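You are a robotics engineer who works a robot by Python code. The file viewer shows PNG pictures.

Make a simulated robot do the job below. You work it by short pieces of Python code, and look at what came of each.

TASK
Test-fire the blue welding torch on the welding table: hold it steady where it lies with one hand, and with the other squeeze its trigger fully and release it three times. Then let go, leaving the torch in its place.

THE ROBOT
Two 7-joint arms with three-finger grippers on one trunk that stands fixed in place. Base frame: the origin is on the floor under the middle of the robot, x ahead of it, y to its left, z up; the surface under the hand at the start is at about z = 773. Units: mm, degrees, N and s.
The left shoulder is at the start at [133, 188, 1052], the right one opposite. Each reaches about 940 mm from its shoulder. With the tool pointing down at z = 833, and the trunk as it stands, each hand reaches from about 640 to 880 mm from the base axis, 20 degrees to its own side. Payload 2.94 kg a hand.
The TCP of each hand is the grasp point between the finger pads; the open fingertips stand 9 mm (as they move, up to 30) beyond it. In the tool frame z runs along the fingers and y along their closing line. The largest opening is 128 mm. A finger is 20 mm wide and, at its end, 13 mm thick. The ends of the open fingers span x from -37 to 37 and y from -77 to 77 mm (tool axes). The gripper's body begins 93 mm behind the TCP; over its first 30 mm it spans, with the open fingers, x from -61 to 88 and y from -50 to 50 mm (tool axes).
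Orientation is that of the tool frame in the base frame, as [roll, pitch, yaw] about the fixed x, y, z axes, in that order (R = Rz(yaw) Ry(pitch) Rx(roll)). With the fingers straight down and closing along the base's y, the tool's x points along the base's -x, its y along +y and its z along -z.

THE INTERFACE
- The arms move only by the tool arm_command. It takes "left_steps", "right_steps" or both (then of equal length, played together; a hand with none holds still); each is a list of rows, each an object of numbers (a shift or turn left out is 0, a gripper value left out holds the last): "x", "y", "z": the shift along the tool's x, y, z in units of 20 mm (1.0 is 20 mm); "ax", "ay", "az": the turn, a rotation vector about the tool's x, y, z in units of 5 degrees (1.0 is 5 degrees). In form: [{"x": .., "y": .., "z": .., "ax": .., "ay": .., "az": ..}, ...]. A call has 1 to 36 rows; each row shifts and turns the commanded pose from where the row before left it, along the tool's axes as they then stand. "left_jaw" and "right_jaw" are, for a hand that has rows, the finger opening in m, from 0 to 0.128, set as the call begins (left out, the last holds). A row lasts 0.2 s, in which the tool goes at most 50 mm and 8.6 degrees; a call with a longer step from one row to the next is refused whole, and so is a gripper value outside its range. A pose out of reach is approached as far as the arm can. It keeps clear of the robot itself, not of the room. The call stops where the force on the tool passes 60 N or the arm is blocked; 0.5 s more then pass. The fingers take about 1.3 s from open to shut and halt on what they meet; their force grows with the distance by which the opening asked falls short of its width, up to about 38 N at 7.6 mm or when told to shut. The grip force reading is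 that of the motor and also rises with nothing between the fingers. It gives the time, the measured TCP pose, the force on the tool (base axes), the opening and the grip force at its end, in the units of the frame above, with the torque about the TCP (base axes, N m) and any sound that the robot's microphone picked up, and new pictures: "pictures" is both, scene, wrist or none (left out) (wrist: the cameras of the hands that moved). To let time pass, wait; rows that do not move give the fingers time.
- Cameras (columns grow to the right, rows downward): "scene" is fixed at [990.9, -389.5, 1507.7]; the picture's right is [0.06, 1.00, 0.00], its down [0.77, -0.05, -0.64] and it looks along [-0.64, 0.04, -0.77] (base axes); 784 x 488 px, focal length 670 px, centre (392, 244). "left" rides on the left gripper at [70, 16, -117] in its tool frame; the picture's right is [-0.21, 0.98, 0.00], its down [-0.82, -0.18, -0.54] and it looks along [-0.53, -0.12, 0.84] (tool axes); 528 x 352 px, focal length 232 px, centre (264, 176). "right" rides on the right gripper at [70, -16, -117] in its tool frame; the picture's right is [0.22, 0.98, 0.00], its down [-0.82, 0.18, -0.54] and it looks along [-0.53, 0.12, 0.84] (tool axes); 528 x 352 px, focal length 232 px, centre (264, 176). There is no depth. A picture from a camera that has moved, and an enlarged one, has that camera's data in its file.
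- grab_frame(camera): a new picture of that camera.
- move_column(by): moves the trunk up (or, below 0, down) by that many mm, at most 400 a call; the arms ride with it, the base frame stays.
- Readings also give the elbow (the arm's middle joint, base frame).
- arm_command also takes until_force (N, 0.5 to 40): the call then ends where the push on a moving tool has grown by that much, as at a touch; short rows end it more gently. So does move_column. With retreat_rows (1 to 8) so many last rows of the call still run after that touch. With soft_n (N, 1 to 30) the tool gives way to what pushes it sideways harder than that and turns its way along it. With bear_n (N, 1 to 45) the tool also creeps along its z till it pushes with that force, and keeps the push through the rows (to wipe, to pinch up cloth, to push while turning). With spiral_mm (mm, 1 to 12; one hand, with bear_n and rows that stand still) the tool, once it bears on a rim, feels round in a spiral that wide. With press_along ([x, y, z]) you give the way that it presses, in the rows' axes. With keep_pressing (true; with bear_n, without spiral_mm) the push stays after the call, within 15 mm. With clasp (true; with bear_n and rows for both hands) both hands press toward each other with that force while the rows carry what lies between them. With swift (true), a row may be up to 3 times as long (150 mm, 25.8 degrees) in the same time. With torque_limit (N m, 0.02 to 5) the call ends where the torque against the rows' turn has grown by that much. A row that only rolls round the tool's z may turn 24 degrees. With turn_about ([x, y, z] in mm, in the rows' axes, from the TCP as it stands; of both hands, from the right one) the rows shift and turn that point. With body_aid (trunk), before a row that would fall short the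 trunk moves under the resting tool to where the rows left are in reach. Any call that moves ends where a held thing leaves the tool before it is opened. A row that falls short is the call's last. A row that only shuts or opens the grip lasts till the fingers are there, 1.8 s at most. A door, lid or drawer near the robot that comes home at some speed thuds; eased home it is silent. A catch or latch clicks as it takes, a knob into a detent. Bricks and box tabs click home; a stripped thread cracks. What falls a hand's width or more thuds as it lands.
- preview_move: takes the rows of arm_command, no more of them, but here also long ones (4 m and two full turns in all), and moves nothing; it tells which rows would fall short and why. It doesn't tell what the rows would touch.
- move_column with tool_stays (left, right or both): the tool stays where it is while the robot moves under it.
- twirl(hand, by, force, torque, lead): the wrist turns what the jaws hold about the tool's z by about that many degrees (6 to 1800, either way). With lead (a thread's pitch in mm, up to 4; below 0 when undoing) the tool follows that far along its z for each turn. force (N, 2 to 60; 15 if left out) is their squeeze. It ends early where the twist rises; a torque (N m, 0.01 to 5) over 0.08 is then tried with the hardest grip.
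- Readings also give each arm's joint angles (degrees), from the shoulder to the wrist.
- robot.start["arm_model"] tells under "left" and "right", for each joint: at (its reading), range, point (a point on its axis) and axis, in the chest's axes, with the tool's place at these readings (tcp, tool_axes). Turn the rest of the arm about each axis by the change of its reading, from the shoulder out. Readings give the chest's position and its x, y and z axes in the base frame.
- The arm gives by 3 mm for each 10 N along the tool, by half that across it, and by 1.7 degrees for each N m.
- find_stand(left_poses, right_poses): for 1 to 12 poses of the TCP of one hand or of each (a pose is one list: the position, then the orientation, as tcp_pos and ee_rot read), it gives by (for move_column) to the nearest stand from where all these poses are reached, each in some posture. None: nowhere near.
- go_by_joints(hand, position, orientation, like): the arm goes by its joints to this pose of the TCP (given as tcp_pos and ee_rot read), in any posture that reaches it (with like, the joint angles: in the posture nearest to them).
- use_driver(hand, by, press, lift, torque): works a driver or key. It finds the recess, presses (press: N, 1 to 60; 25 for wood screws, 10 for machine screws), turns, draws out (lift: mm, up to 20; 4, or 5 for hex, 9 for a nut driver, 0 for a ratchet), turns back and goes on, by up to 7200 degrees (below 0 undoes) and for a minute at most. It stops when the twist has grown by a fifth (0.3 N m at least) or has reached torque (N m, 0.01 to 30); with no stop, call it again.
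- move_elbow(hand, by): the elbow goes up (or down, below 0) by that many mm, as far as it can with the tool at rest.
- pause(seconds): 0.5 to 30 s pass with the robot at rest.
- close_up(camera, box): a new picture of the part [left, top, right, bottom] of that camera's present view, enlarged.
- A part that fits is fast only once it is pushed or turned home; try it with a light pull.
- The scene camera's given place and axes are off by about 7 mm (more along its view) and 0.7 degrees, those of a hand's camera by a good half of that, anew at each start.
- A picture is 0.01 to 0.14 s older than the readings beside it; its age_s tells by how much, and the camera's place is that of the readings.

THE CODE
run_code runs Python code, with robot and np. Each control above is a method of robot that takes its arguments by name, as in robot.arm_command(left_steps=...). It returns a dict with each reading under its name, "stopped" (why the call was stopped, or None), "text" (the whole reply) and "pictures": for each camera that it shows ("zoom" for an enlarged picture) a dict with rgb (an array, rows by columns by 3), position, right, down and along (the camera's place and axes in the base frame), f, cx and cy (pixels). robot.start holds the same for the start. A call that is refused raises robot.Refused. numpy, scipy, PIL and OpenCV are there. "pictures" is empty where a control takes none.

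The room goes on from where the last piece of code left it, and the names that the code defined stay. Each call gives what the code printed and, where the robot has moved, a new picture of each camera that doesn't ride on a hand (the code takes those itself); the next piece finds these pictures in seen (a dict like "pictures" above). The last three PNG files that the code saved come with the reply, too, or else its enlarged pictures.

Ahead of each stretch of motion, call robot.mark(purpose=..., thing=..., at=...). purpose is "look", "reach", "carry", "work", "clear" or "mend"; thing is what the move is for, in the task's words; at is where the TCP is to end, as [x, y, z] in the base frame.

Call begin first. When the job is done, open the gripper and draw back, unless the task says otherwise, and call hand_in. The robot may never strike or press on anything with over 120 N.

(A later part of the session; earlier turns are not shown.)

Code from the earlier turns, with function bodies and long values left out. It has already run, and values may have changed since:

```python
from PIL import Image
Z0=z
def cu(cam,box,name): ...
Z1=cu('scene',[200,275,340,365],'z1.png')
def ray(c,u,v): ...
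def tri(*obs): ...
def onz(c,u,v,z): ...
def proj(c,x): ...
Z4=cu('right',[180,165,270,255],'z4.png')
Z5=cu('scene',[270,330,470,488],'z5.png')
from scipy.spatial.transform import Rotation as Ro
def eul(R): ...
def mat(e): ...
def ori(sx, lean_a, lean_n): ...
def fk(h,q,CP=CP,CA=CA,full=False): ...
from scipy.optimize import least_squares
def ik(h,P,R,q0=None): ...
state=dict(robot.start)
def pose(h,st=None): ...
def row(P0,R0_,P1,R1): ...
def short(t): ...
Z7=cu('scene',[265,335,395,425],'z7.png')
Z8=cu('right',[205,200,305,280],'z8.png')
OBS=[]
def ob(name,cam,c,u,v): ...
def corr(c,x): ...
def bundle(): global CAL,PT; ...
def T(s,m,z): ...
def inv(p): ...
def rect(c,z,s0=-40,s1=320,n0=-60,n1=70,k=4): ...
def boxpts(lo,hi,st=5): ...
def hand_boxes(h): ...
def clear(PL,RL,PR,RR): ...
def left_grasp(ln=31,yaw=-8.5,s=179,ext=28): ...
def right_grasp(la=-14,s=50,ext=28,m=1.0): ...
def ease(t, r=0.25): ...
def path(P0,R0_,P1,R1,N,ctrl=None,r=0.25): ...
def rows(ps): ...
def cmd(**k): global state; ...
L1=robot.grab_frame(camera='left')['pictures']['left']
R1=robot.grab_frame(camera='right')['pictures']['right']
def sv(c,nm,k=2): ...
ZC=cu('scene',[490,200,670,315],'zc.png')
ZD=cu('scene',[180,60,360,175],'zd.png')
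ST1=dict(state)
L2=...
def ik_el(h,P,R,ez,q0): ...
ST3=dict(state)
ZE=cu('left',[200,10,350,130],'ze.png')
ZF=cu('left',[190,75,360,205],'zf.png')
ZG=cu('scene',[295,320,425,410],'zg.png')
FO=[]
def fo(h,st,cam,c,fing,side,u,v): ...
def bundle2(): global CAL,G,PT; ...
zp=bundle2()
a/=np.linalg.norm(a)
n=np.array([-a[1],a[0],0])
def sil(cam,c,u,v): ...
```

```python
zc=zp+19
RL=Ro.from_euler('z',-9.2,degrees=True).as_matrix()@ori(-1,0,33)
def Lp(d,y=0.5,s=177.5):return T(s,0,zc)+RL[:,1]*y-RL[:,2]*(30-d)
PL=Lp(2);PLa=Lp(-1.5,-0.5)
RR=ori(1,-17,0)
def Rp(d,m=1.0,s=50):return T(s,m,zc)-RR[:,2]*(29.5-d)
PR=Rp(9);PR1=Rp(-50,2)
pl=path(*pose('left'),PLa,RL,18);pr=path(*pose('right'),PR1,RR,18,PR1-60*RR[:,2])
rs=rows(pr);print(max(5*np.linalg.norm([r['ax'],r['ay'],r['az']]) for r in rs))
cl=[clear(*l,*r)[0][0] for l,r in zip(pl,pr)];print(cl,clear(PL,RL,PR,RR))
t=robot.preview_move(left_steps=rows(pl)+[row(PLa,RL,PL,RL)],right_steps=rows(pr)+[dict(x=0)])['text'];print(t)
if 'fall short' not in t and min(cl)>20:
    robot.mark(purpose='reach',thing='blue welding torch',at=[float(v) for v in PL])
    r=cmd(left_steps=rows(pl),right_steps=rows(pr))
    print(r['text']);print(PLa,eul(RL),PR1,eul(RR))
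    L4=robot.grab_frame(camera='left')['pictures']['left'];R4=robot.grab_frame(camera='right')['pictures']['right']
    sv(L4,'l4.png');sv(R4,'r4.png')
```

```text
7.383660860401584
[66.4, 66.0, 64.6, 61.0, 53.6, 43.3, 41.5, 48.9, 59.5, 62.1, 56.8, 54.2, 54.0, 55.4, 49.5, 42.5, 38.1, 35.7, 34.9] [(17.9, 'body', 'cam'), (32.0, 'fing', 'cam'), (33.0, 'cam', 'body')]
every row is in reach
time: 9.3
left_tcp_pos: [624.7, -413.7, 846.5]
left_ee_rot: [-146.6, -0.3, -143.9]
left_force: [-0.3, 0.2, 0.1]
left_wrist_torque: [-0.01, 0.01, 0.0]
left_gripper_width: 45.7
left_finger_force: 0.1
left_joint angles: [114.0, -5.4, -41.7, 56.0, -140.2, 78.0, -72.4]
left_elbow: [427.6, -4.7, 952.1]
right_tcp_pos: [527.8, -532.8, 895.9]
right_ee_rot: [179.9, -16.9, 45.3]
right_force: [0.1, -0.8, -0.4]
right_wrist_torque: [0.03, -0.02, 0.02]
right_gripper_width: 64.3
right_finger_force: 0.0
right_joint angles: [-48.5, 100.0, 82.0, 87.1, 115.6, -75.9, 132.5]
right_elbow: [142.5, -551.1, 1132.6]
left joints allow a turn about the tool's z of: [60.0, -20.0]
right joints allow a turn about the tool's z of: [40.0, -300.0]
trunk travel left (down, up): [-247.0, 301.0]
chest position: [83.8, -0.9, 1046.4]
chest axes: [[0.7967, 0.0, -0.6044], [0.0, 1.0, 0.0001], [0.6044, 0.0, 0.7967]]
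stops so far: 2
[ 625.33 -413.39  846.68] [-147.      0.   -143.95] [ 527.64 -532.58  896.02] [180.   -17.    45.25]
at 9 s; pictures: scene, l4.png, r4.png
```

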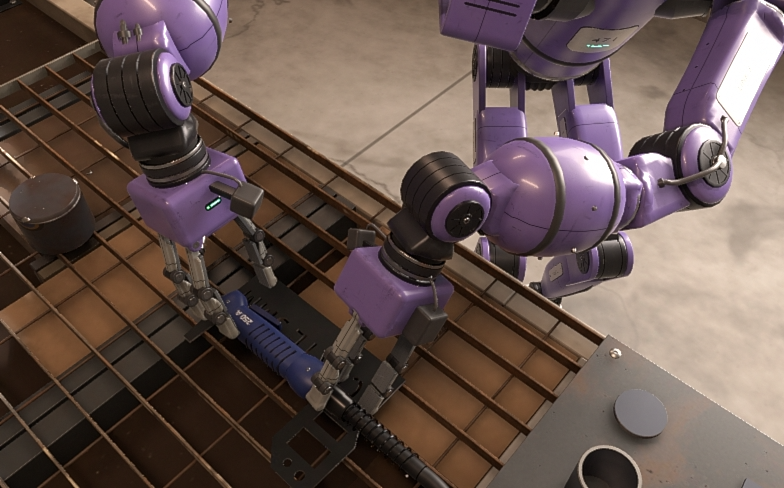

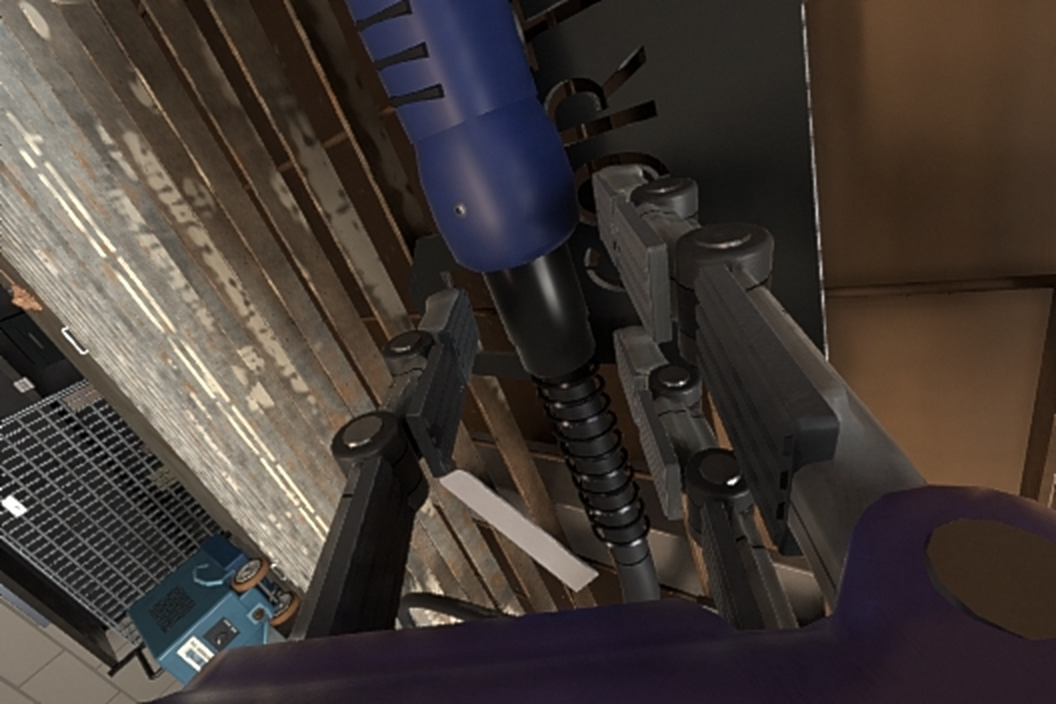

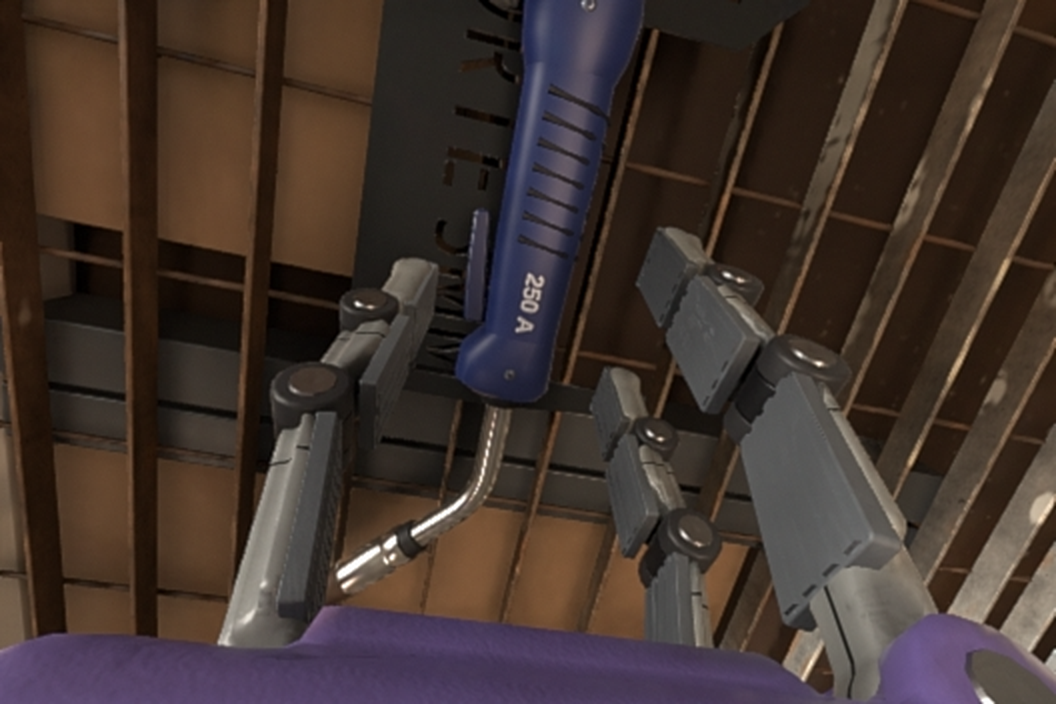

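```python
ST4=dict(state);S4=seen['scene']
ZH=cu('left',[190,45,350,200],'zh.png');sv(ZH,'zh.png')
ZI=cu('right',[200,90,330,205],'zi.png');sv(ZI,'zi.png')
ZJ=cu('scene',[285,345,415,435],'zj.png')
for nm in ('rs','PR'):print(nm,2*proj(corr(ZH,CAL['l']),PT[nm]))
print('fs',2*proj(corr(ZI,CAL['r']),PT['fs']),[ (k,2*proj(corr(R4,CAL['r']),PT[k])) for k in ('rs','PT','PR')])
```

```text
zh.png {'position': array([ 522.4, -392.4,  935.6]), 'right': array([-0.31,  0.79, -0.54]), 'down': array([0.58, 0.6 , 0.55]), 'along': array([ 0.76, -0.14, -0.64]), 'f': 526.6, 'cx': 250.4, 'cy': 297.5, 'age_s': 0.014} (352, 528, 3)
zi.png {'position': array([ 538.4, -497.8, 1028.9]), 'right': array([ 0.84, -0.54,  0.06]), 'down': array([-0.53, -0.8 ,  0.28]), 'along': array([-0.1 , -0.27, -0.96]), 'f': 709.8, 'cx': 260.9, 'cy': 263.2, 'age_s': 0.016} (352, 528, 3)
zj.png {'position': array([ 990.9, -389.5, 1507.7]), 'right': array([0.06, 1.  , 0.  ]), 'down': array([ 0.77, -0.05, -0.64]), 'along': array([-0.64,  0.04, -0.77]), 'f': 3635.0, 'cx': 619.7, 'cy': -547.6, 'age_s': 0.078} (488, 784, 3)
rs [354.82 274.9 ]
PR [798.22  63.86]
fs [484.04 588.18] [('rs', array([594.7 ,   4.53])), ('PT', array([461.21, 104.  ])), ('PR', array([472.43,  27.21]))]
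at 9 s; pictures: zh.png, zi.png, zj.png
```

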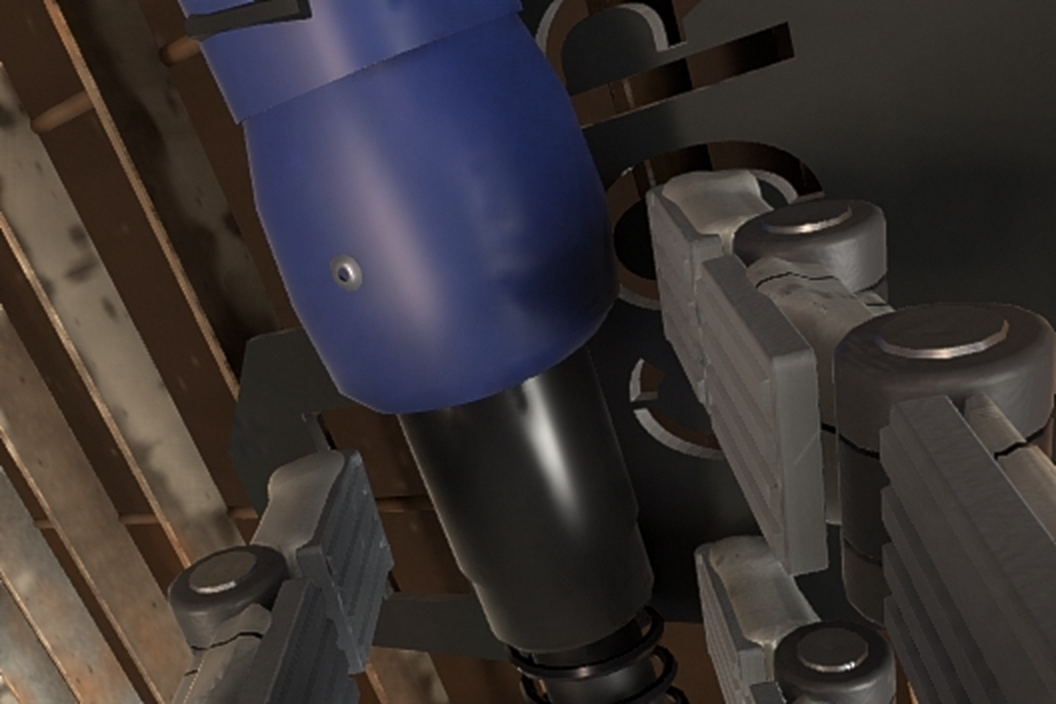

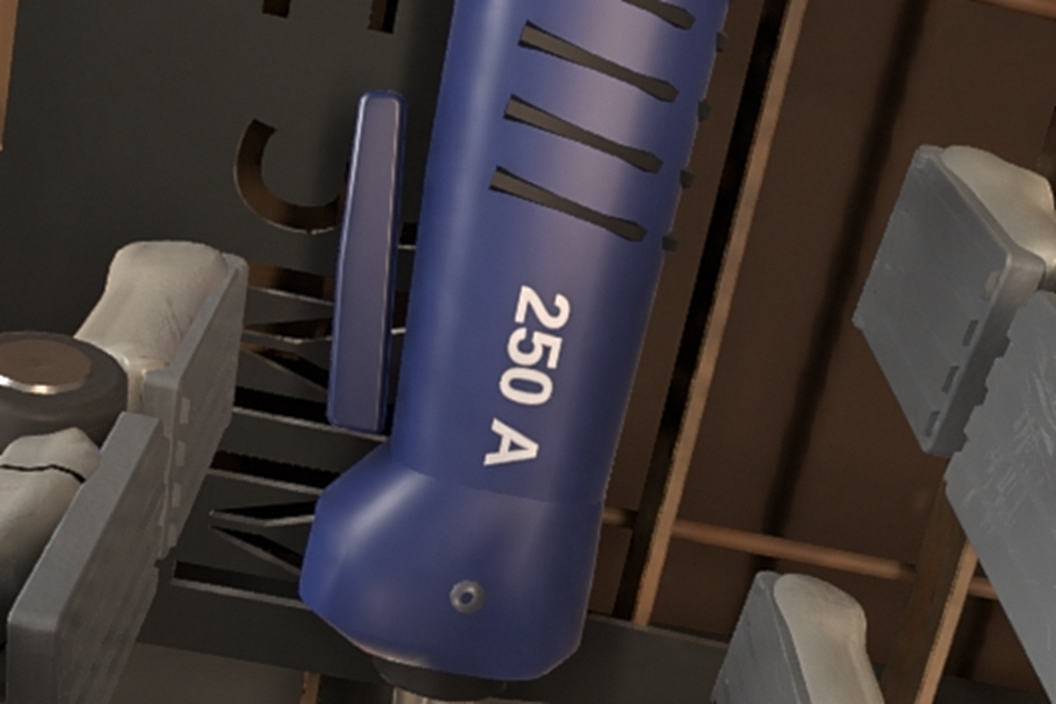

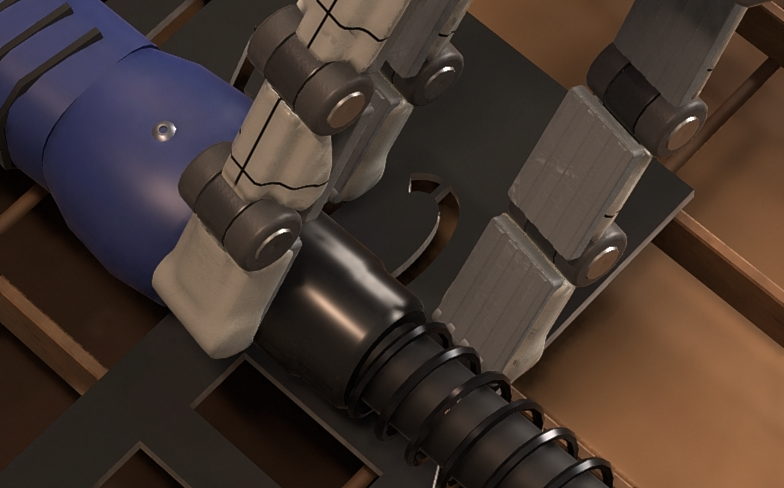

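```python
ob('rs','l',ZH,346/2,272/2);ob('PR','l',ZH,795/2,56/2);ob('fs','r',ZI,467/2,596/2);ob('rs','r',R4,589/2,3/2);ob('PT','r',R4,456/2,106/2);ob('PR','r',R4,467/2,29/2)
fo('left',ST4,'s',ZJ,-1,1,433,315)
zp=bundle2()
F=PT['fs']*[1,1,0];a=(PT['rs']-PT['fs'])*[1,1,0];print(np.linalg.norm(a));a/=np.linalg.norm(a);n=np.array([-a[1],a[0],0])
_s=sil
def sl(cam,c,pts,k=1):return np.array([_s(cam,c,u/k,v/k) for u,v in pts])
print('handle R4',sl('r',ZI,[(452,10),(425,200),(395,420),(716,20),(655,300),(607,490)],2))
print('L4',sl('l',ZH,[(402,420),(468,580),(592,355),(638,512),(654,580),(605,190),(617,290)],2))
cs=lambda c:corr(c,CAL['s']);cr=lambda c:corr(c,CAL['r']);cl_=lambda c:corr(c,CAL['l'])
for nm,o in dict(rear=[(cs(Z1),448,256),(cr(Z4),285,166),(cr(ZI),362/2,95/2)],front=[(cs(Z1),303,156),(cr(Z4),216,97),(cr(ZI),331/2,420/2)]).items():
    p,e=tri(*o);print(nm,inv(p),e)
P,R=pose('left')
for x,y in((37,23.8),(17,23.8),(-17,23.8),(-37,23.8),(10,-23.8),(-10,-23.8),(27,36)):
    p=P+R@[x,y,G[0]];print(x,y,inv(p),'depth',round((p-T(inv(p)[0],0,zp+19))@R[:,2],1))
```

```text
cost 40.37183915810775 plate z 801.5103990200266 0.8656867873352247 G [29.19 26.03 27.    9.96  0.87] [0.93 1.14 0.27 0.2  0.27]
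{'s': array([ 2.81,  2.93,  9.09,  0.39,  0.15, -0.36]), 'l': array([-5.11,  0.05,  2.62,  0.34,  0.09, -0.37]), 'r': array([ 1.08, -4.21, -0.17, -0.43, -0.28,  0.07])}
PR [ 572.29 -426.1   801.44] [0.46 0.45 0.87]
PT [ 551.33 -447.27  801.42] [0.62 0.52 0.92]
Pc1 [ 605.72 -344.74  801.58] [0.57 0.55 0.91]
Pc3 [ 530.02 -610.28  801.45] [0.78 0.72 0.94]
Ph1 [ 697.36 -477.92  801.61] [0.61 0.59 0.89]
Ph2 [ 711.9  -464.6   801.58] [0.64 0.65 0.91]
bolt [584.98 -89.67 805.5 ] [0.89 1.   1.85]
fs [ 508.86 -552.62  839.27] [0.57 0.53 1.22]
rs [ 607.03 -454.37  840.32] [0.47 0.46 0.83]
  big left (170.0, 250.0) [-0.51  2.1 ]
  big right (319.0, 139.0) [-0.61  2.39]
138.8923808763914
handle R4 [[ 76.2   0.   17.6]
 [ 50.4  -0.3  16.4]
 [ 18.1  -0.8  14.7]
 [ 82.4 170.1  18.2]
 [ 43.6 169.9  18.9]
 [ 14.5 170.1  18.5]]
L4 [[162.1 134.   15.5]
 [189.8 134.   15.4]
 [163.  -35.   13.8]
 [188.8 -35.1  13.3]
 [201.  -35.5  12.5]
 [142.  -31.9  22. ]
 [155.2 -32.7  19.8]]
rear [ 62.92  26.05 828.7 ] [0.8, 0.7, 1.3]
front [ 17.8   22.96 826.6 ] [0.6, 0.4, 0.9]
37 23.8 [144.    25.76 809.22] depth -4.6
17 23.8 [163.75  22.66 809.12] depth -2.8
-17 23.8 [197.34  17.38 808.94] depth 0.2
-37 23.8 [217.1   14.28 808.83] depth 2.0
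10 -23.8 [164.64 -17.71 835.28] depth -2.7
-10 -23.8 [184.4  -20.81 835.18] depth -0.9
27 36 [155.42  34.28 802.45] depth -3.5
at 9 s; pictures: none, as the robot has not moved
```

```python
PL=PLa+RL@[0,-1,3.8]
robot.mark(purpose='reach',thing='blue welding torch',at=[float(v) for v in PL])
r=cmd(left_steps=[dict(y=-0.5/20),dict(y=-0.5/20,z=0.6/20),dict(z=1.6/20),dict(z=1.6/20)],left_jaw=0.039)
def brief(r):print({k:r[k] for k in r if k in('time','stopped') or any(x in k for x in('tcp','rot','force','torque','width','sound'))})
brief(r)
if r['stopped'] is None and np.linalg.norm(r['left_force'])<8:
    robot.mark(purpose='work',thing='blue welding torch (hold it steady)',at=[float(v) for v in PL])
    r=cmd(left_steps=[dict(x=0)]*3,left_jaw=0.028);print(r['text'])
ZK=cu('left',[190,45,350,200],'zk.png');sv(ZK,'zk.png')
ZL=cu('right',[200,90,330,205],'zl.png');sv(ZL,'zl.png')
ZM=cu('scene',[285,345,415,435],'zm.png')
```

```text
{'stopped': None, 'time': 10.9, 'left_tcp_pos': [625.5, -416.7, 843.4], 'left_ee_rot': [-146.9, -0.3, -144.0], 'left_force': [-0.2, 0.3, -0.5], 'left_wrist_torque': [-0.01, -0.01, 0.01], 'left_gripper_width': 38.7, 'left_finger_force': 0.6, 'right_tcp_pos': [528.0, -532.8, 896.0], 'right_ee_rot': [179.9, -16.9, 45.3], 'right_force': [-0.6, 0.5, -0.4], 'right_wrist_torque': [0.0, -0.01, -0.02], 'right_gripper_width': 64.3, 'right_finger_force': 0.0}
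time: 12.0
left_tcp_pos: [625.8, -416.0, 843.9]
left_ee_rot: [-147.0, 0.0, -144.2]
left_force: [0.3, -0.5, 0.3]
left_mean force: [-0.05, 0.81, 0.34]
left_wrist_torque: [0.02, -0.06, -0.05]
left_gripper_width: 35.1
left_finger_force: 29.7
left_joint angles: [114.4, -5.8, -41.8, 54.5, -139.8, 77.3, -73.2]
left_elbow: [424.5, -11.1, 953.2]
right_tcp_pos: [528.0, -532.7, 896.2]
right_ee_rot: [179.9, -16.9, 45.3]
right_force: [-1.3, 0.2, 0.6]
right_mean force: [-0.18, -0.04, -0.1]
right_wrist_torque: [0.0, 0.01, 0.02]
right_gripper_width: 64.3
right_finger_force: 0.0
right_joint angles: [-48.5, 100.0, 82.1, 87.1, 115.7, -75.9, 132.4]
right_elbow: [142.5, -551.1, 1132.6]
left joints allow a turn about the tool's z of: [60.0, -20.0]
trunk travel left (down, up): [-247.0, 301.0]
chest position: [83.9, -0.8, 1046.4]
chest axes: [[0.7966, 0.0, -0.6045], [0.0, 1.0, 0.0], [0.6045, 0.0, 0.7966]]
stops so far: 2
zk.png {'position': array([ 524.6, -394.1,  933.9]), 'right': array([-0.31,  0.79, -0.53]), 'down': array([0.58, 0.6 , 0.55]), 'along': array([ 0.75, -0.14, -0.64]), 'f': 526.6, 'cx': 250.4, 'cy': 297.5, 'age_s': 0.032} (352, 528, 3)
zl.png {'position': array([ 538.4, -497.7, 1029.1]), 'right': array([ 0.84, -0.54,  0.06]), 'down': array([-0.53, -0.8 ,  0.28]), 'along': array([-0.1 , -0.27, -0.96]), 'f': 709.8, 'cx': 260.9, 'cy': 263.2, 'age_s': 0.035} (352, 528, 3)
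zm.png {'position': array([ 990.9, -389.5, 1507.7]), 'right': array([0.06, 1.  , 0.  ]), 'down': array([ 0.77, -0.05, -0.64]), 'along': array([-0.64,  0.04, -0.77]), 'f': 3635.0, 'cx': 619.7, 'cy': -547.6, 'age_s': 0.096} (488, 784, 3)
at 12 s; pictures: scene, zk.png, zl.png, zm.png
```

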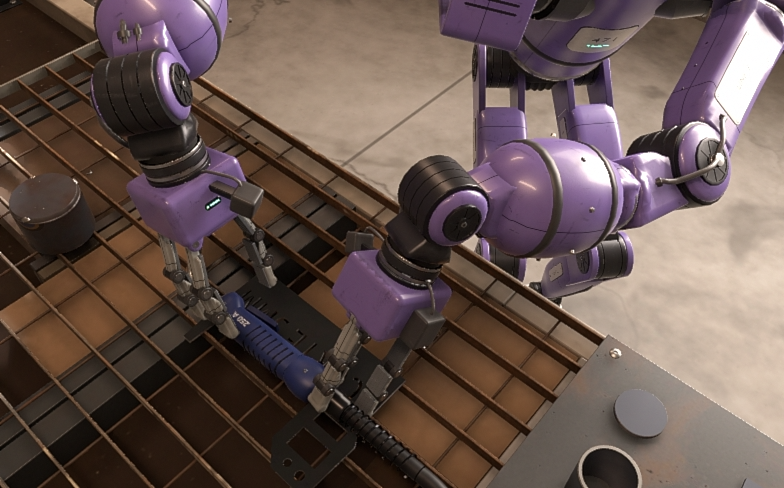

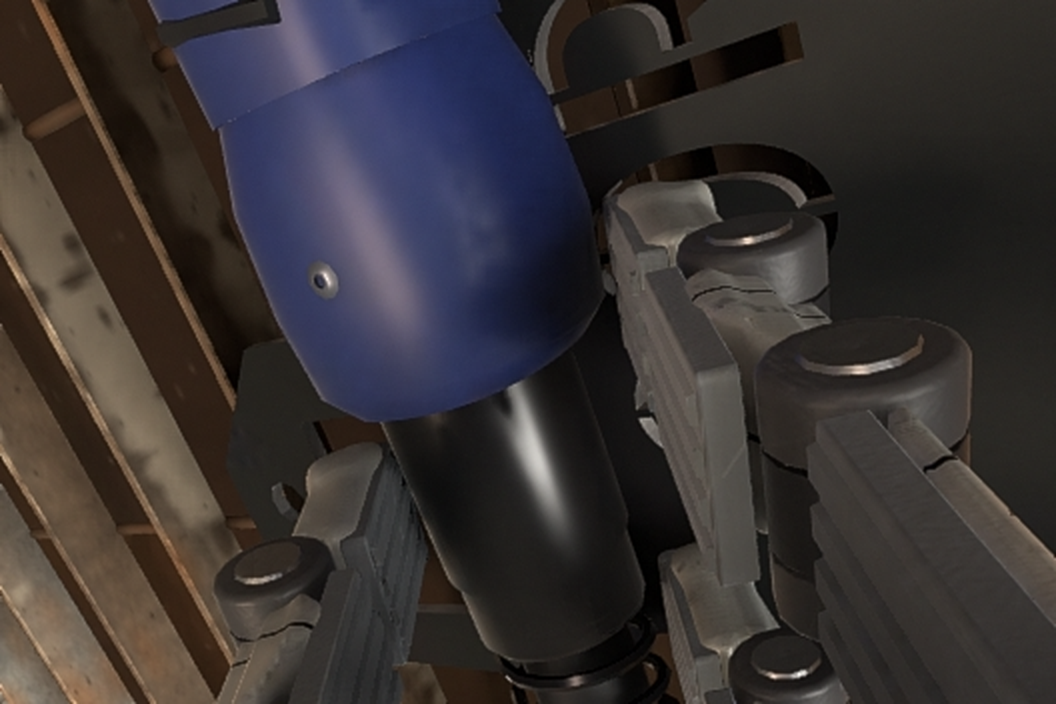

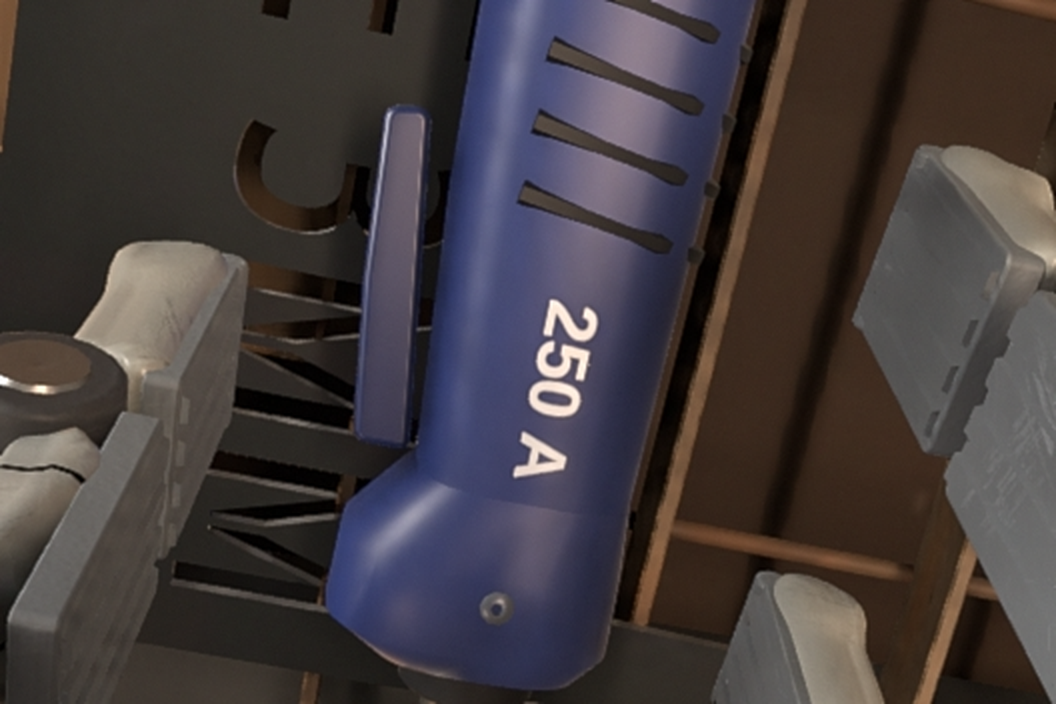

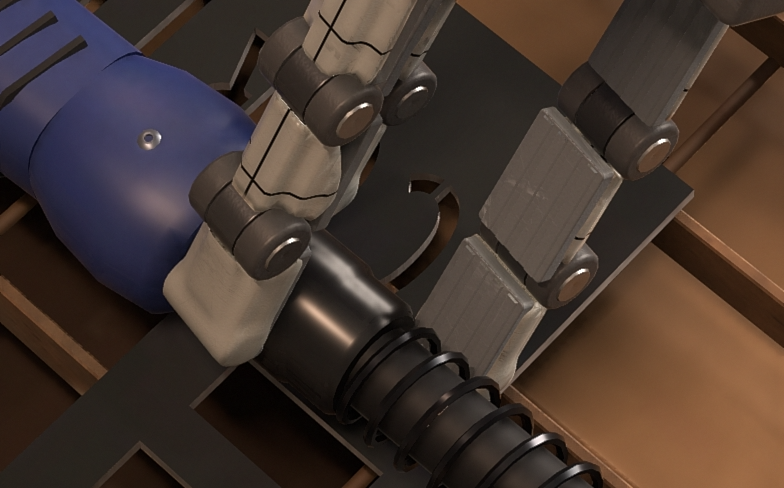

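```python
F0,a0,n0=F.copy(),a.copy(),n.copy()
fs=onz(cr(ZL),496/2,608/2,PT['fs'][2]);rs_,e=tri((cl_(ZK),322/2,280/2),(cs(ZM),149,139));print(inv(fs),inv(rs_),e)
F=fs*[1,1,0];a=(rs_-fs)*[1,1,0];a/=np.linalg.norm(a);n=np.array([-a[1],a[0],0]);zc=zp+19
print(sl('r',ZL,[(478,10),(450,200),(420,430),(748,20),(688,300),(634,505)],2))
for u,v in((386,110),(366,270),(356,436),(430,115),(412,440)):print(inv(onz(cr(ZL),u/2,v/2,827)))
RR=ori(1,-16,0);PR=T(51,1.5,zc)-RR[:,2]*(29-9)
P,R=pose('right');pr=path(P,R,PR,RR,9,PR-25*RR[:,2],r=0.3)
print([clear(*pose('left'),*x)[0] for x in pr][-3:])
for x,y in((-37,29),(17,29),(0,-29)):print(inv(PR+RR@[x,y,29.5]))
t=robot.preview_move(right_steps=rows(pr))['text'];print(t)
if 'fall short' not in t:
    robot.mark(purpose='reach',thing='trigger of the blue welding torch',at=[float(v) for v in PR])
    r=cmd(right_steps=rows(pr),right_jaw=0.060);brief(r);print(PR)
    R5=robot.grab_frame(camera='right')['pictures']['right'];sv(R5,'r5.png')
    ZN=cu('right',[185,85,345,225],'zn.png');sv(ZN,'zn.png')
    ZO=cu('scene',[150,200,450,420],'zo.png')
```

```text
[ -1.51  -3.98 839.3 ] [138.64  -4.32 841.4 ] [0.4, 0.4]
[[ 78.7  -1.   18.3]
 [ 52.8  -1.3  17. ]
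 [ 18.9  -1.9  14.8]
 [ 85.1 169.   18.4]
 [ 46.3 168.6  19.6]
 [ 14.9 168.8  19.1]]
[ 63.02  27.99 827.  ]
[ 41.38  26.81 827.  ]
[ 17.7   23.87 827.  ]
[ 63.67  22.12 827.  ]
[ 18.78  15.88 827.  ]
[(17.4, 'body', 'cam'), (15.4, 'body', 'cam'), (14.8, 'body', 'cam')]
[ 18.05 -27.5  801.18]
[ 69.96 -27.5  816.06]
[ 53.62  30.5  811.38]
every row is in reach
{'stopped': None, 'time': 14.2, 'left_tcp_pos': [625.7, -416.0, 843.9], 'left_ee_rot': [-147.0, 0.0, -144.2], 'left_force': [-0.2, 0.2, 0.2], 'left_wrist_torque': [0.02, -0.06, -0.06], 'left_gripper_width': 35.1, 'left_finger_force': 29.0, 'right_tcp_pos': [541.4, -520.0, 841.3], 'right_ee_rot': [180.0, -16.4, 45.2], 'right_force': [-0.2, -0.8, -0.6], 'right_wrist_torque': [0.0, 0.0, 0.0], 'right_gripper_width': 60.4, 'right_finger_force': 0.1}
[ 541.77 -523.34  839.74]
zn.png {'position': array([ 553.2, -487.2,  971.9]), 'right': array([ 0.84, -0.54,  0.06]), 'down': array([-0.54, -0.79,  0.29]), 'along': array([-0.11, -0.27, -0.96]), 'f': 583.1, 'cx': 261.5, 'cy': 228.8, 'age_s': 0.036} (352, 528, 3)
zo.png {'position': array([ 990.9, -389.5, 1507.7]), 'right': array([0.06, 1.  , 0.  ]), 'down': array([ 0.77, -0.05, -0.64]), 'along': array([-0.64,  0.04, -0.77]), 'f': 1487.0, 'cx': 596.1, 'cy': 97.6, 'age_s': 0.097} (488, 784, 3)
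at 14 s; pictures: scene, r5.png, zn.png, zo.png
```

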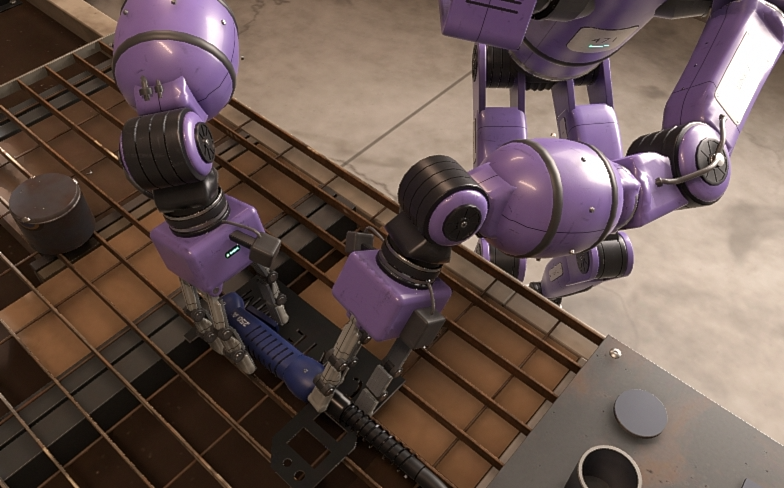

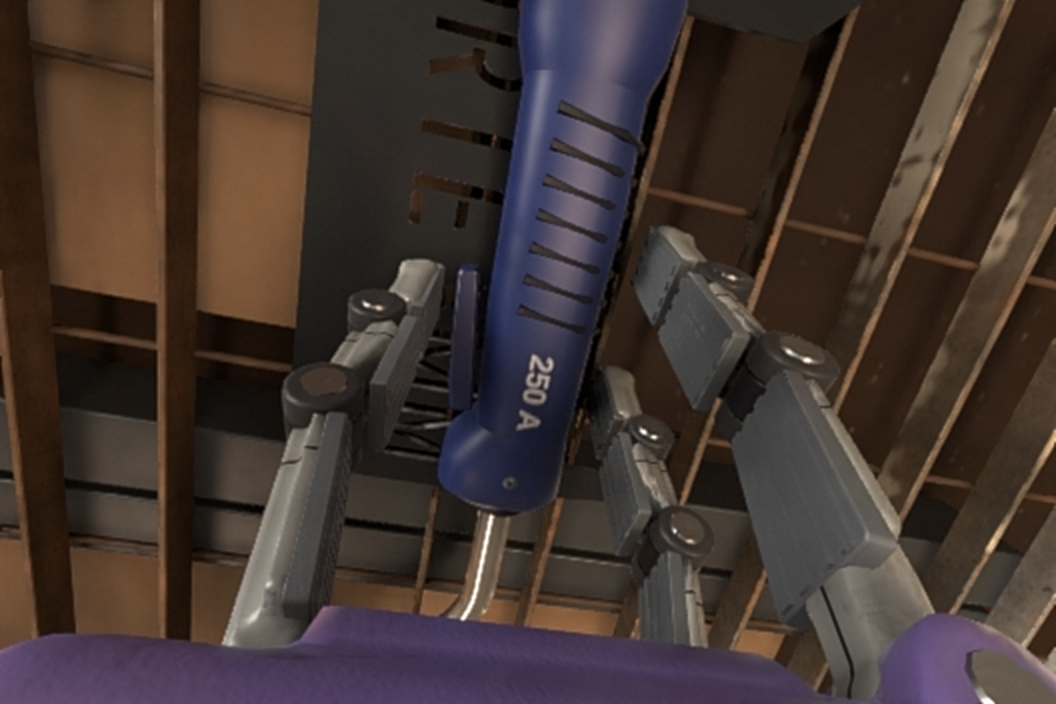

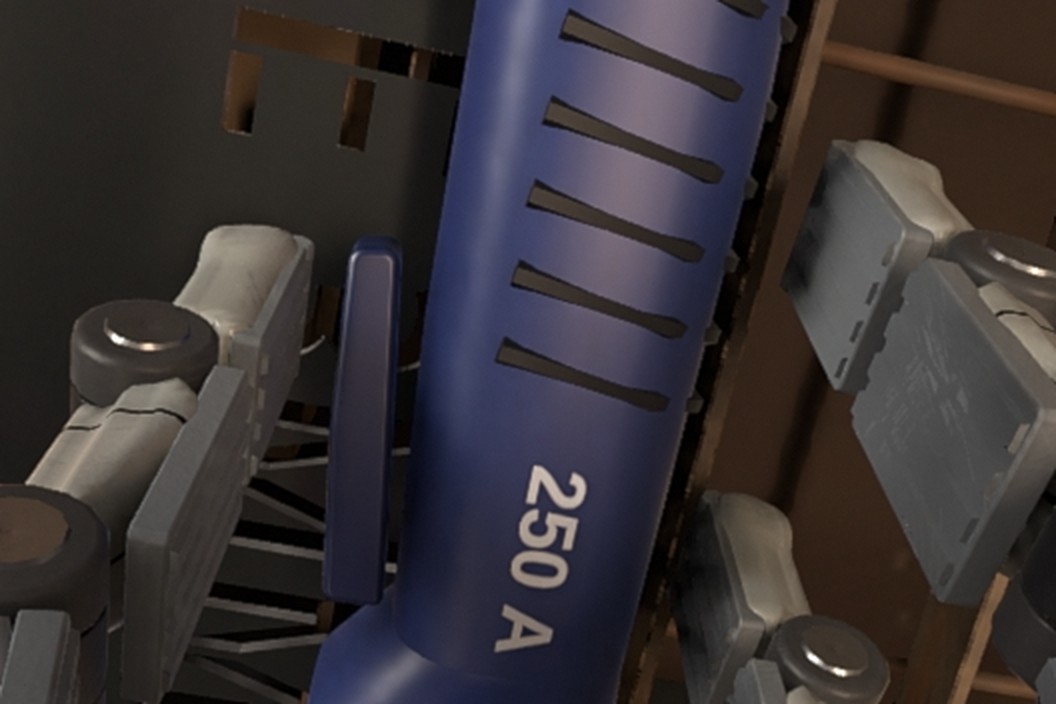

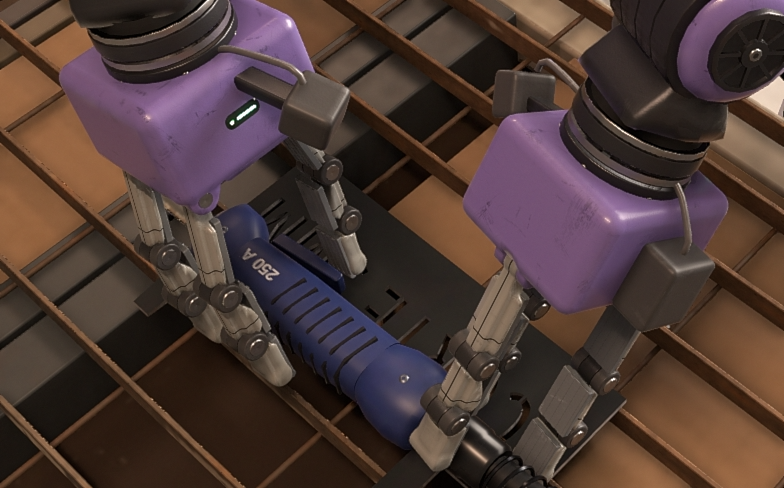

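```python
robot.mark(purpose='work',thing='trigger of the blue welding torch (squeeze 1 of 3)',at=[float(v) for v in PR])
r=cmd(right_steps=[dict(x=0)]*4,right_jaw=0.033);print(r['text'])
ZP=cu('right',[185,85,345,225],'zp.png');sv(ZP,'zp.png')
ZQ=cu('scene',[190,275,340,385],'zq.png')
```

```text
time: 15.8
left_tcp_pos: [625.7, -416.0, 843.9]
left_ee_rot: [-146.9, 0.0, -144.3]
left_force: [0.2, -0.2, -0.3]
left_mean force: [-0.08, 0.39, 0.37]
left_wrist_torque: [0.05, -0.14, -0.08]
left_gripper_width: 34.9
left_finger_force: 28.7
left_joint angles: [114.4, -5.8, -41.9, 54.6, -139.8, 77.3, -73.3]
left_elbow: [424.5, -11.1, 953.2]
right_tcp_pos: [541.7, -520.3, 841.4]
right_ee_rot: [-179.5, -15.9, 44.9]
right_force: [-0.6, 0.4, 0.5]
right_mean force: [0.26, -0.12, 0.15]
right_wrist_torque: [-0.02, 0.07, 0.0]
right_gripper_width: 41.0
right_finger_force: 37.5
right_joint angles: [-45.0, 103.4, 70.7, 87.1, 116.2, -68.2, 132.7]
right_elbow: [163.7, -548.0, 1125.6]
right joints allow a turn about the tool's z of: [40.0, -300.0]
trunk travel left (down, up): [-247.0, 301.0]
chest position: [83.9, -0.8, 1046.2]
chest axes: [[0.7965, 0.0, -0.6046], [0.0, 1.0, 0.0], [0.6046, 0.0, 0.7965]]
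heard: click
stops so far: 2
zp.png {'position': array([ 556. , -487.7,  972.3]), 'right': array([ 0.84, -0.55,  0.05]), 'down': array([-0.53, -0.79,  0.29]), 'along': array([-0.12, -0.27, -0.95]), 'f': 583.1, 'cx': 261.5, 'cy': 228.8, 'age_s': 0.03} (352, 528, 3)
zq.png {'position': array([ 990.9, -389.5, 1507.7]), 'right': array([0.06, 1.  , 0.  ]), 'down': array([ 0.77, -0.05, -0.64]), 'along': array([-0.64,  0.04, -0.77]), 'f': 2974.1, 'cx': 955.4, 'cy': -137.5, 'age_s': 0.085} (488, 784, 3)
at 16 s; pictures: scene, zp.png, zq.png
```

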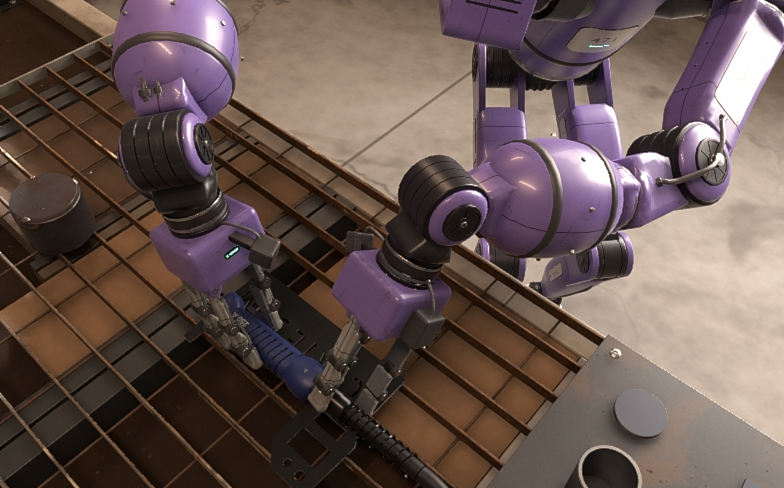

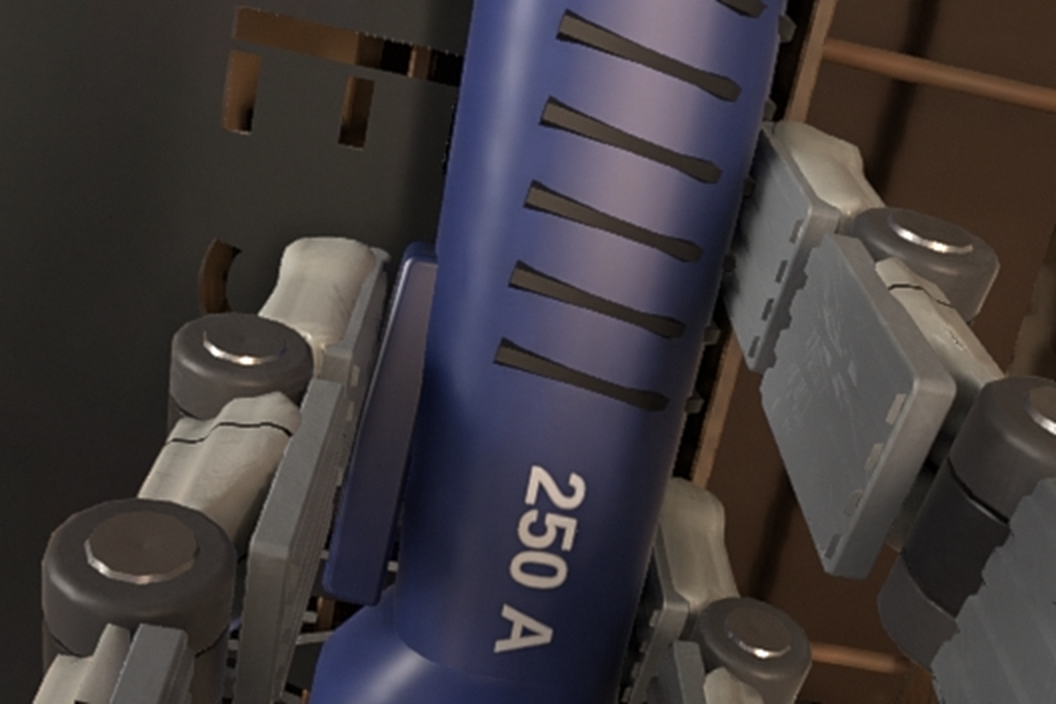

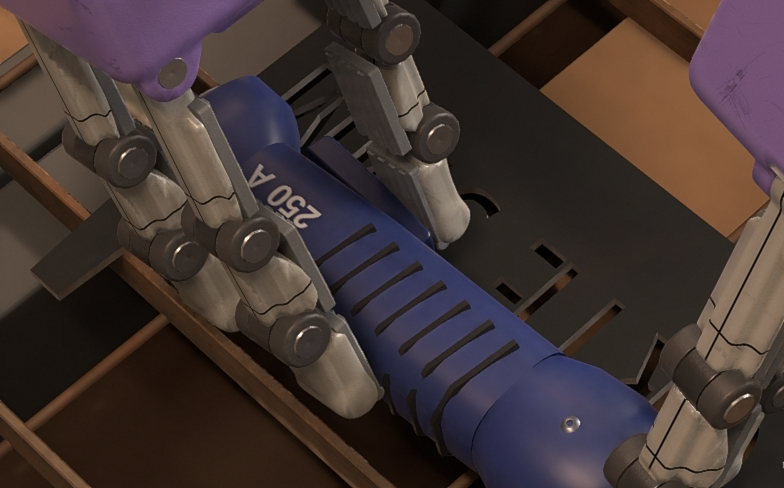

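```python
robot.mark(purpose='work',thing='trigger of the blue welding torch (release 1 of 3)',at=[float(v) for v in PR])
def heard(r):return [l for l in r['text'].split('\n') if 'heard' in l or 'stopped' in l]
r=cmd(right_steps=[dict(x=0)]*3,right_jaw=0.057);brief(r);print(heard(r))
ZR=cu('right',[185,85,345,225],'zr.png');sv(ZR,'zr.png')
```

```text
{'stopped': None, 'time': 17.7, 'left_tcp_pos': [626.0, -415.9, 843.9], 'left_ee_rot': [-146.9, -0.1, -144.2], 'left_force': [1.0, 0.4, -0.1], 'left_mean force': [0.47, 0.0, 0.15], 'left_wrist_torque': [0.03, -0.11, -0.03], 'left_gripper_width': 34.9, 'left_finger_force': 28.9, 'right_tcp_pos': [541.8, -520.2, 841.3], 'right_ee_rot': [-179.5, -15.9, 44.9], 'right_force': [0.3, -1.0, -0.6], 'right_mean force': [0.17, 0.02, 0.08], 'right_wrist_torque': [0.01, 0.0, 0.0], 'right_gripper_width': 56.3, 'right_finger_force': 0.1}
[]
zr.png {'position': array([ 556.1, -487.6,  972.3]), 'right': array([ 0.84, -0.55,  0.05]), 'down': array([-0.53, -0.79,  0.29]), 'along': array([-0.12, -0.27, -0.95]), 'f': 583.1, 'cx': 261.5, 'cy': 228.8, 'age_s': 0.038} (352, 528, 3)
at 18 s; pictures: scene, zr.png
```

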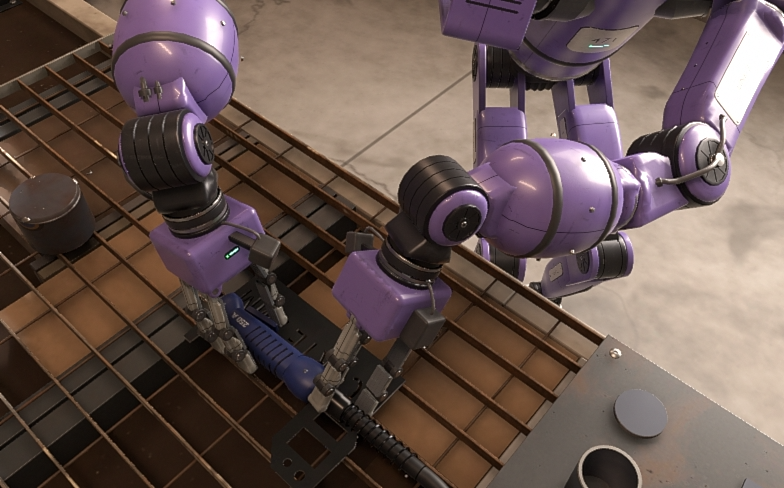

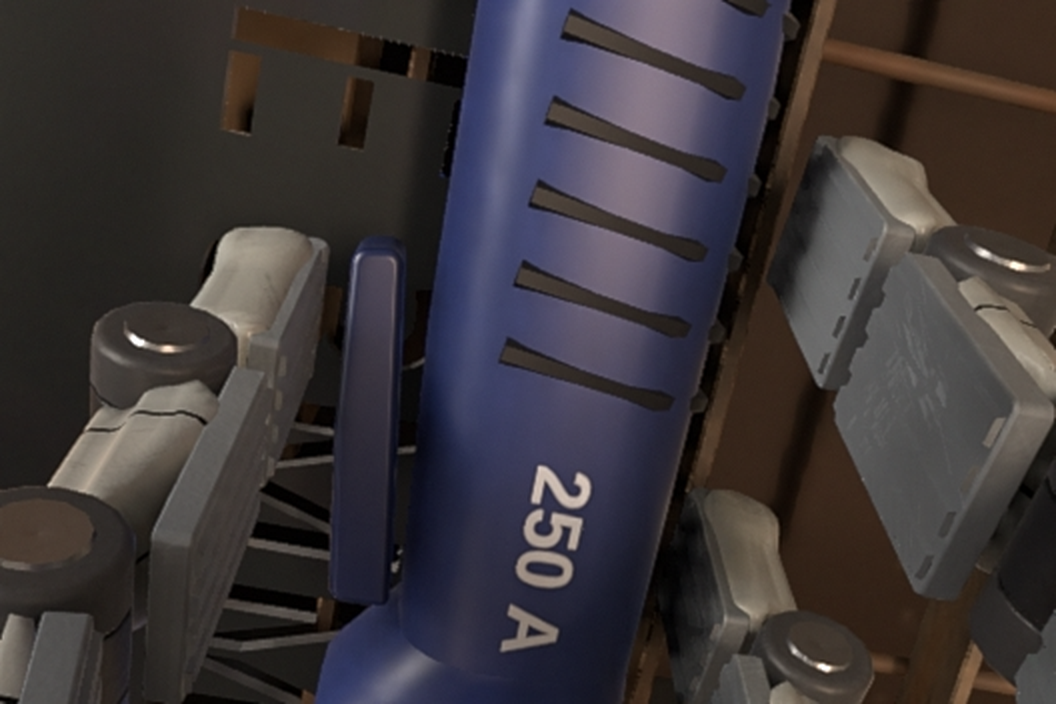

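```python
ims=[]
for k in (2,3):
    for nm,j,N in (('squeeze',0.033,4),('release',0.057,3)):
        robot.mark(purpose='work',thing=f'trigger of the blue welding torch ({nm} {k} of 3)',at=[float(v) for v in PR])
        r=cmd(right_steps=[dict(x=0)]*N,right_jaw=j)
        print(k,nm,r['time'],r['right_gripper_width'],r['right_finger_force'],r['left_gripper_width'],r['left_finger_force'],heard(r))
        ims.append(robot.close_up(camera='right',box=[185,85,345,225])['pictures']['zoom']['rgb'])
        assert r['stopped'] is None and r['left_finger_force']>15
Image.fromarray(np.vstack([np.hstack(ims[:2]),np.hstack(ims[2:])])).save('cyc.png')
```

```text
2 squeeze 19.3 41.3 37.0 34.9 28.9 ['heard: click']
2 release 20.6 57.3 0.0 34.9 29.0 []
3 squeeze 22.2 41.2 36.6 34.9 28.8 ['heard: click']
3 release 23.6 56.9 0.0 34.9 28.7 []
at 24 s; pictures: scene, cyc.png
```

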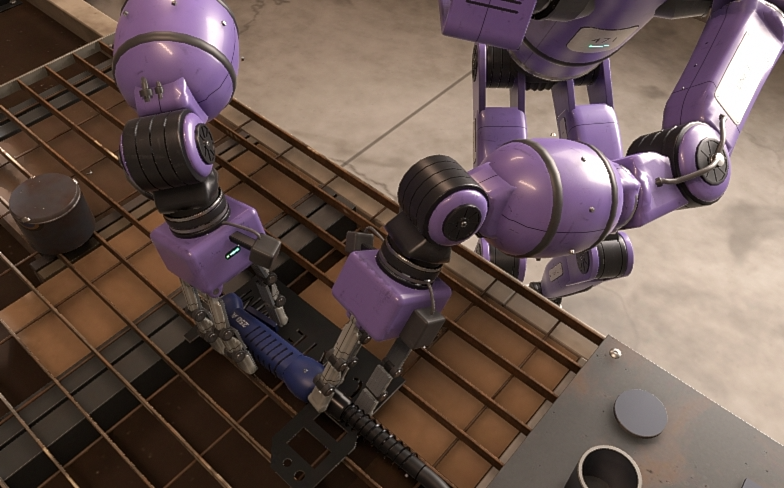

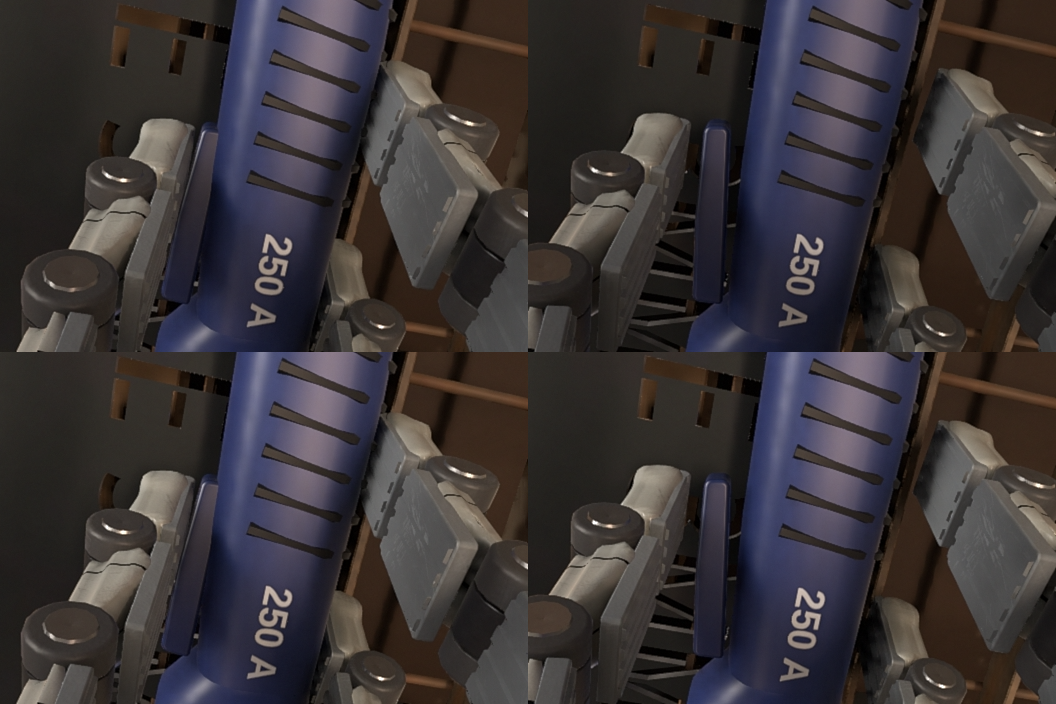

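```python
l1=[dict(z=-d/20) for d in (0,0,0,4,10,15,16)];r1=[dict(z=-d/20) for d in (3,6,9,11,12,12,12)]
l2=[dict(z=-d/20,y=y/20) for d,y in ((10,0),(15,2),(18,4),(18,4),(15,4),(10,3),(4,1))];r2=[dict(z=-d/20) for d in (10,15,18,18,15,10,4)]
t=robot.preview_move(left_steps=l1+l2,right_steps=r1+r2)['text'];print(t)
if 'fall short' not in t:
    P,R=pose('left')
    robot.mark(purpose='clear',thing='blue welding torch',at=[float(v) for v in P+R@[0,18,-135]])
    r=cmd(left_steps=l1,right_steps=r1,left_jaw=0.043,right_jaw=0.066);brief(r);print(heard(r))
    if r['stopped'] is None:
        r=cmd(left_steps=l2,right_steps=r2,left_jaw=0.128,right_jaw=0.128);brief(r);print(heard(r))
    ZS=cu('scene',[170,200,400,430],'zs.png')
    Image.fromarray(((ZS['rgb'].astype(int)+Z0['rgb'])//2).astype('u1')).save('blend.png')
```

```text
every row is in reach
{'stopped': None, 'time': 25.4, 'left_tcp_pos': [611.2, -394.8, 881.9], 'left_ee_rot': [-147.0, 0.1, -144.2], 'left_force': [-0.4, -0.2, -0.5], 'left_wrist_torque': [0.01, -0.01, 0.01], 'left_gripper_width': 43.2, 'left_finger_force': 0.0, 'right_tcp_pos': [528.6, -535.0, 903.4], 'right_ee_rot': [-179.8, -16.2, 44.9], 'right_force': [-0.1, 0.6, 0.3], 'right_wrist_torque': [0.01, 0.02, -0.01], 'right_gripper_width': 66.3, 'right_finger_force': 0.2}
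[]
{'stopped': None, 'time': 27.1, 'left_tcp_pos': [573.3, -344.9, 945.3], 'left_ee_rot': [-146.8, -0.2, -143.9], 'left_force': [0.0, 1.2, -0.1], 'left_wrist_torque': [0.0, 0.01, 0.0], 'left_gripper_width': 128.0, 'left_finger_force': 0.1, 'right_tcp_pos': [511.7, -552.9, 989.8], 'right_ee_rot': [-179.6, -16.0, 44.8], 'right_force': [-0.1, 0.1, 0.0], 'right_wrist_torque': [0.03, -0.01, -0.02], 'right_gripper_width': 128.0, 'right_finger_force': 0.1}
[]
zs.png {'position': array([ 990.9, -389.5, 1507.7]), 'right': array([0.06, 1.  , 0.  ]), 'down': array([ 0.77, -0.05, -0.64]), 'along': array([-0.64,  0.04, -0.77]), 'f': 1422.4, 'cx': 619.0, 'cy': 93.4, 'age_s': 0.071} (488, 784, 3)
at 27 s; pictures: scene, zs.png, blend.png
```

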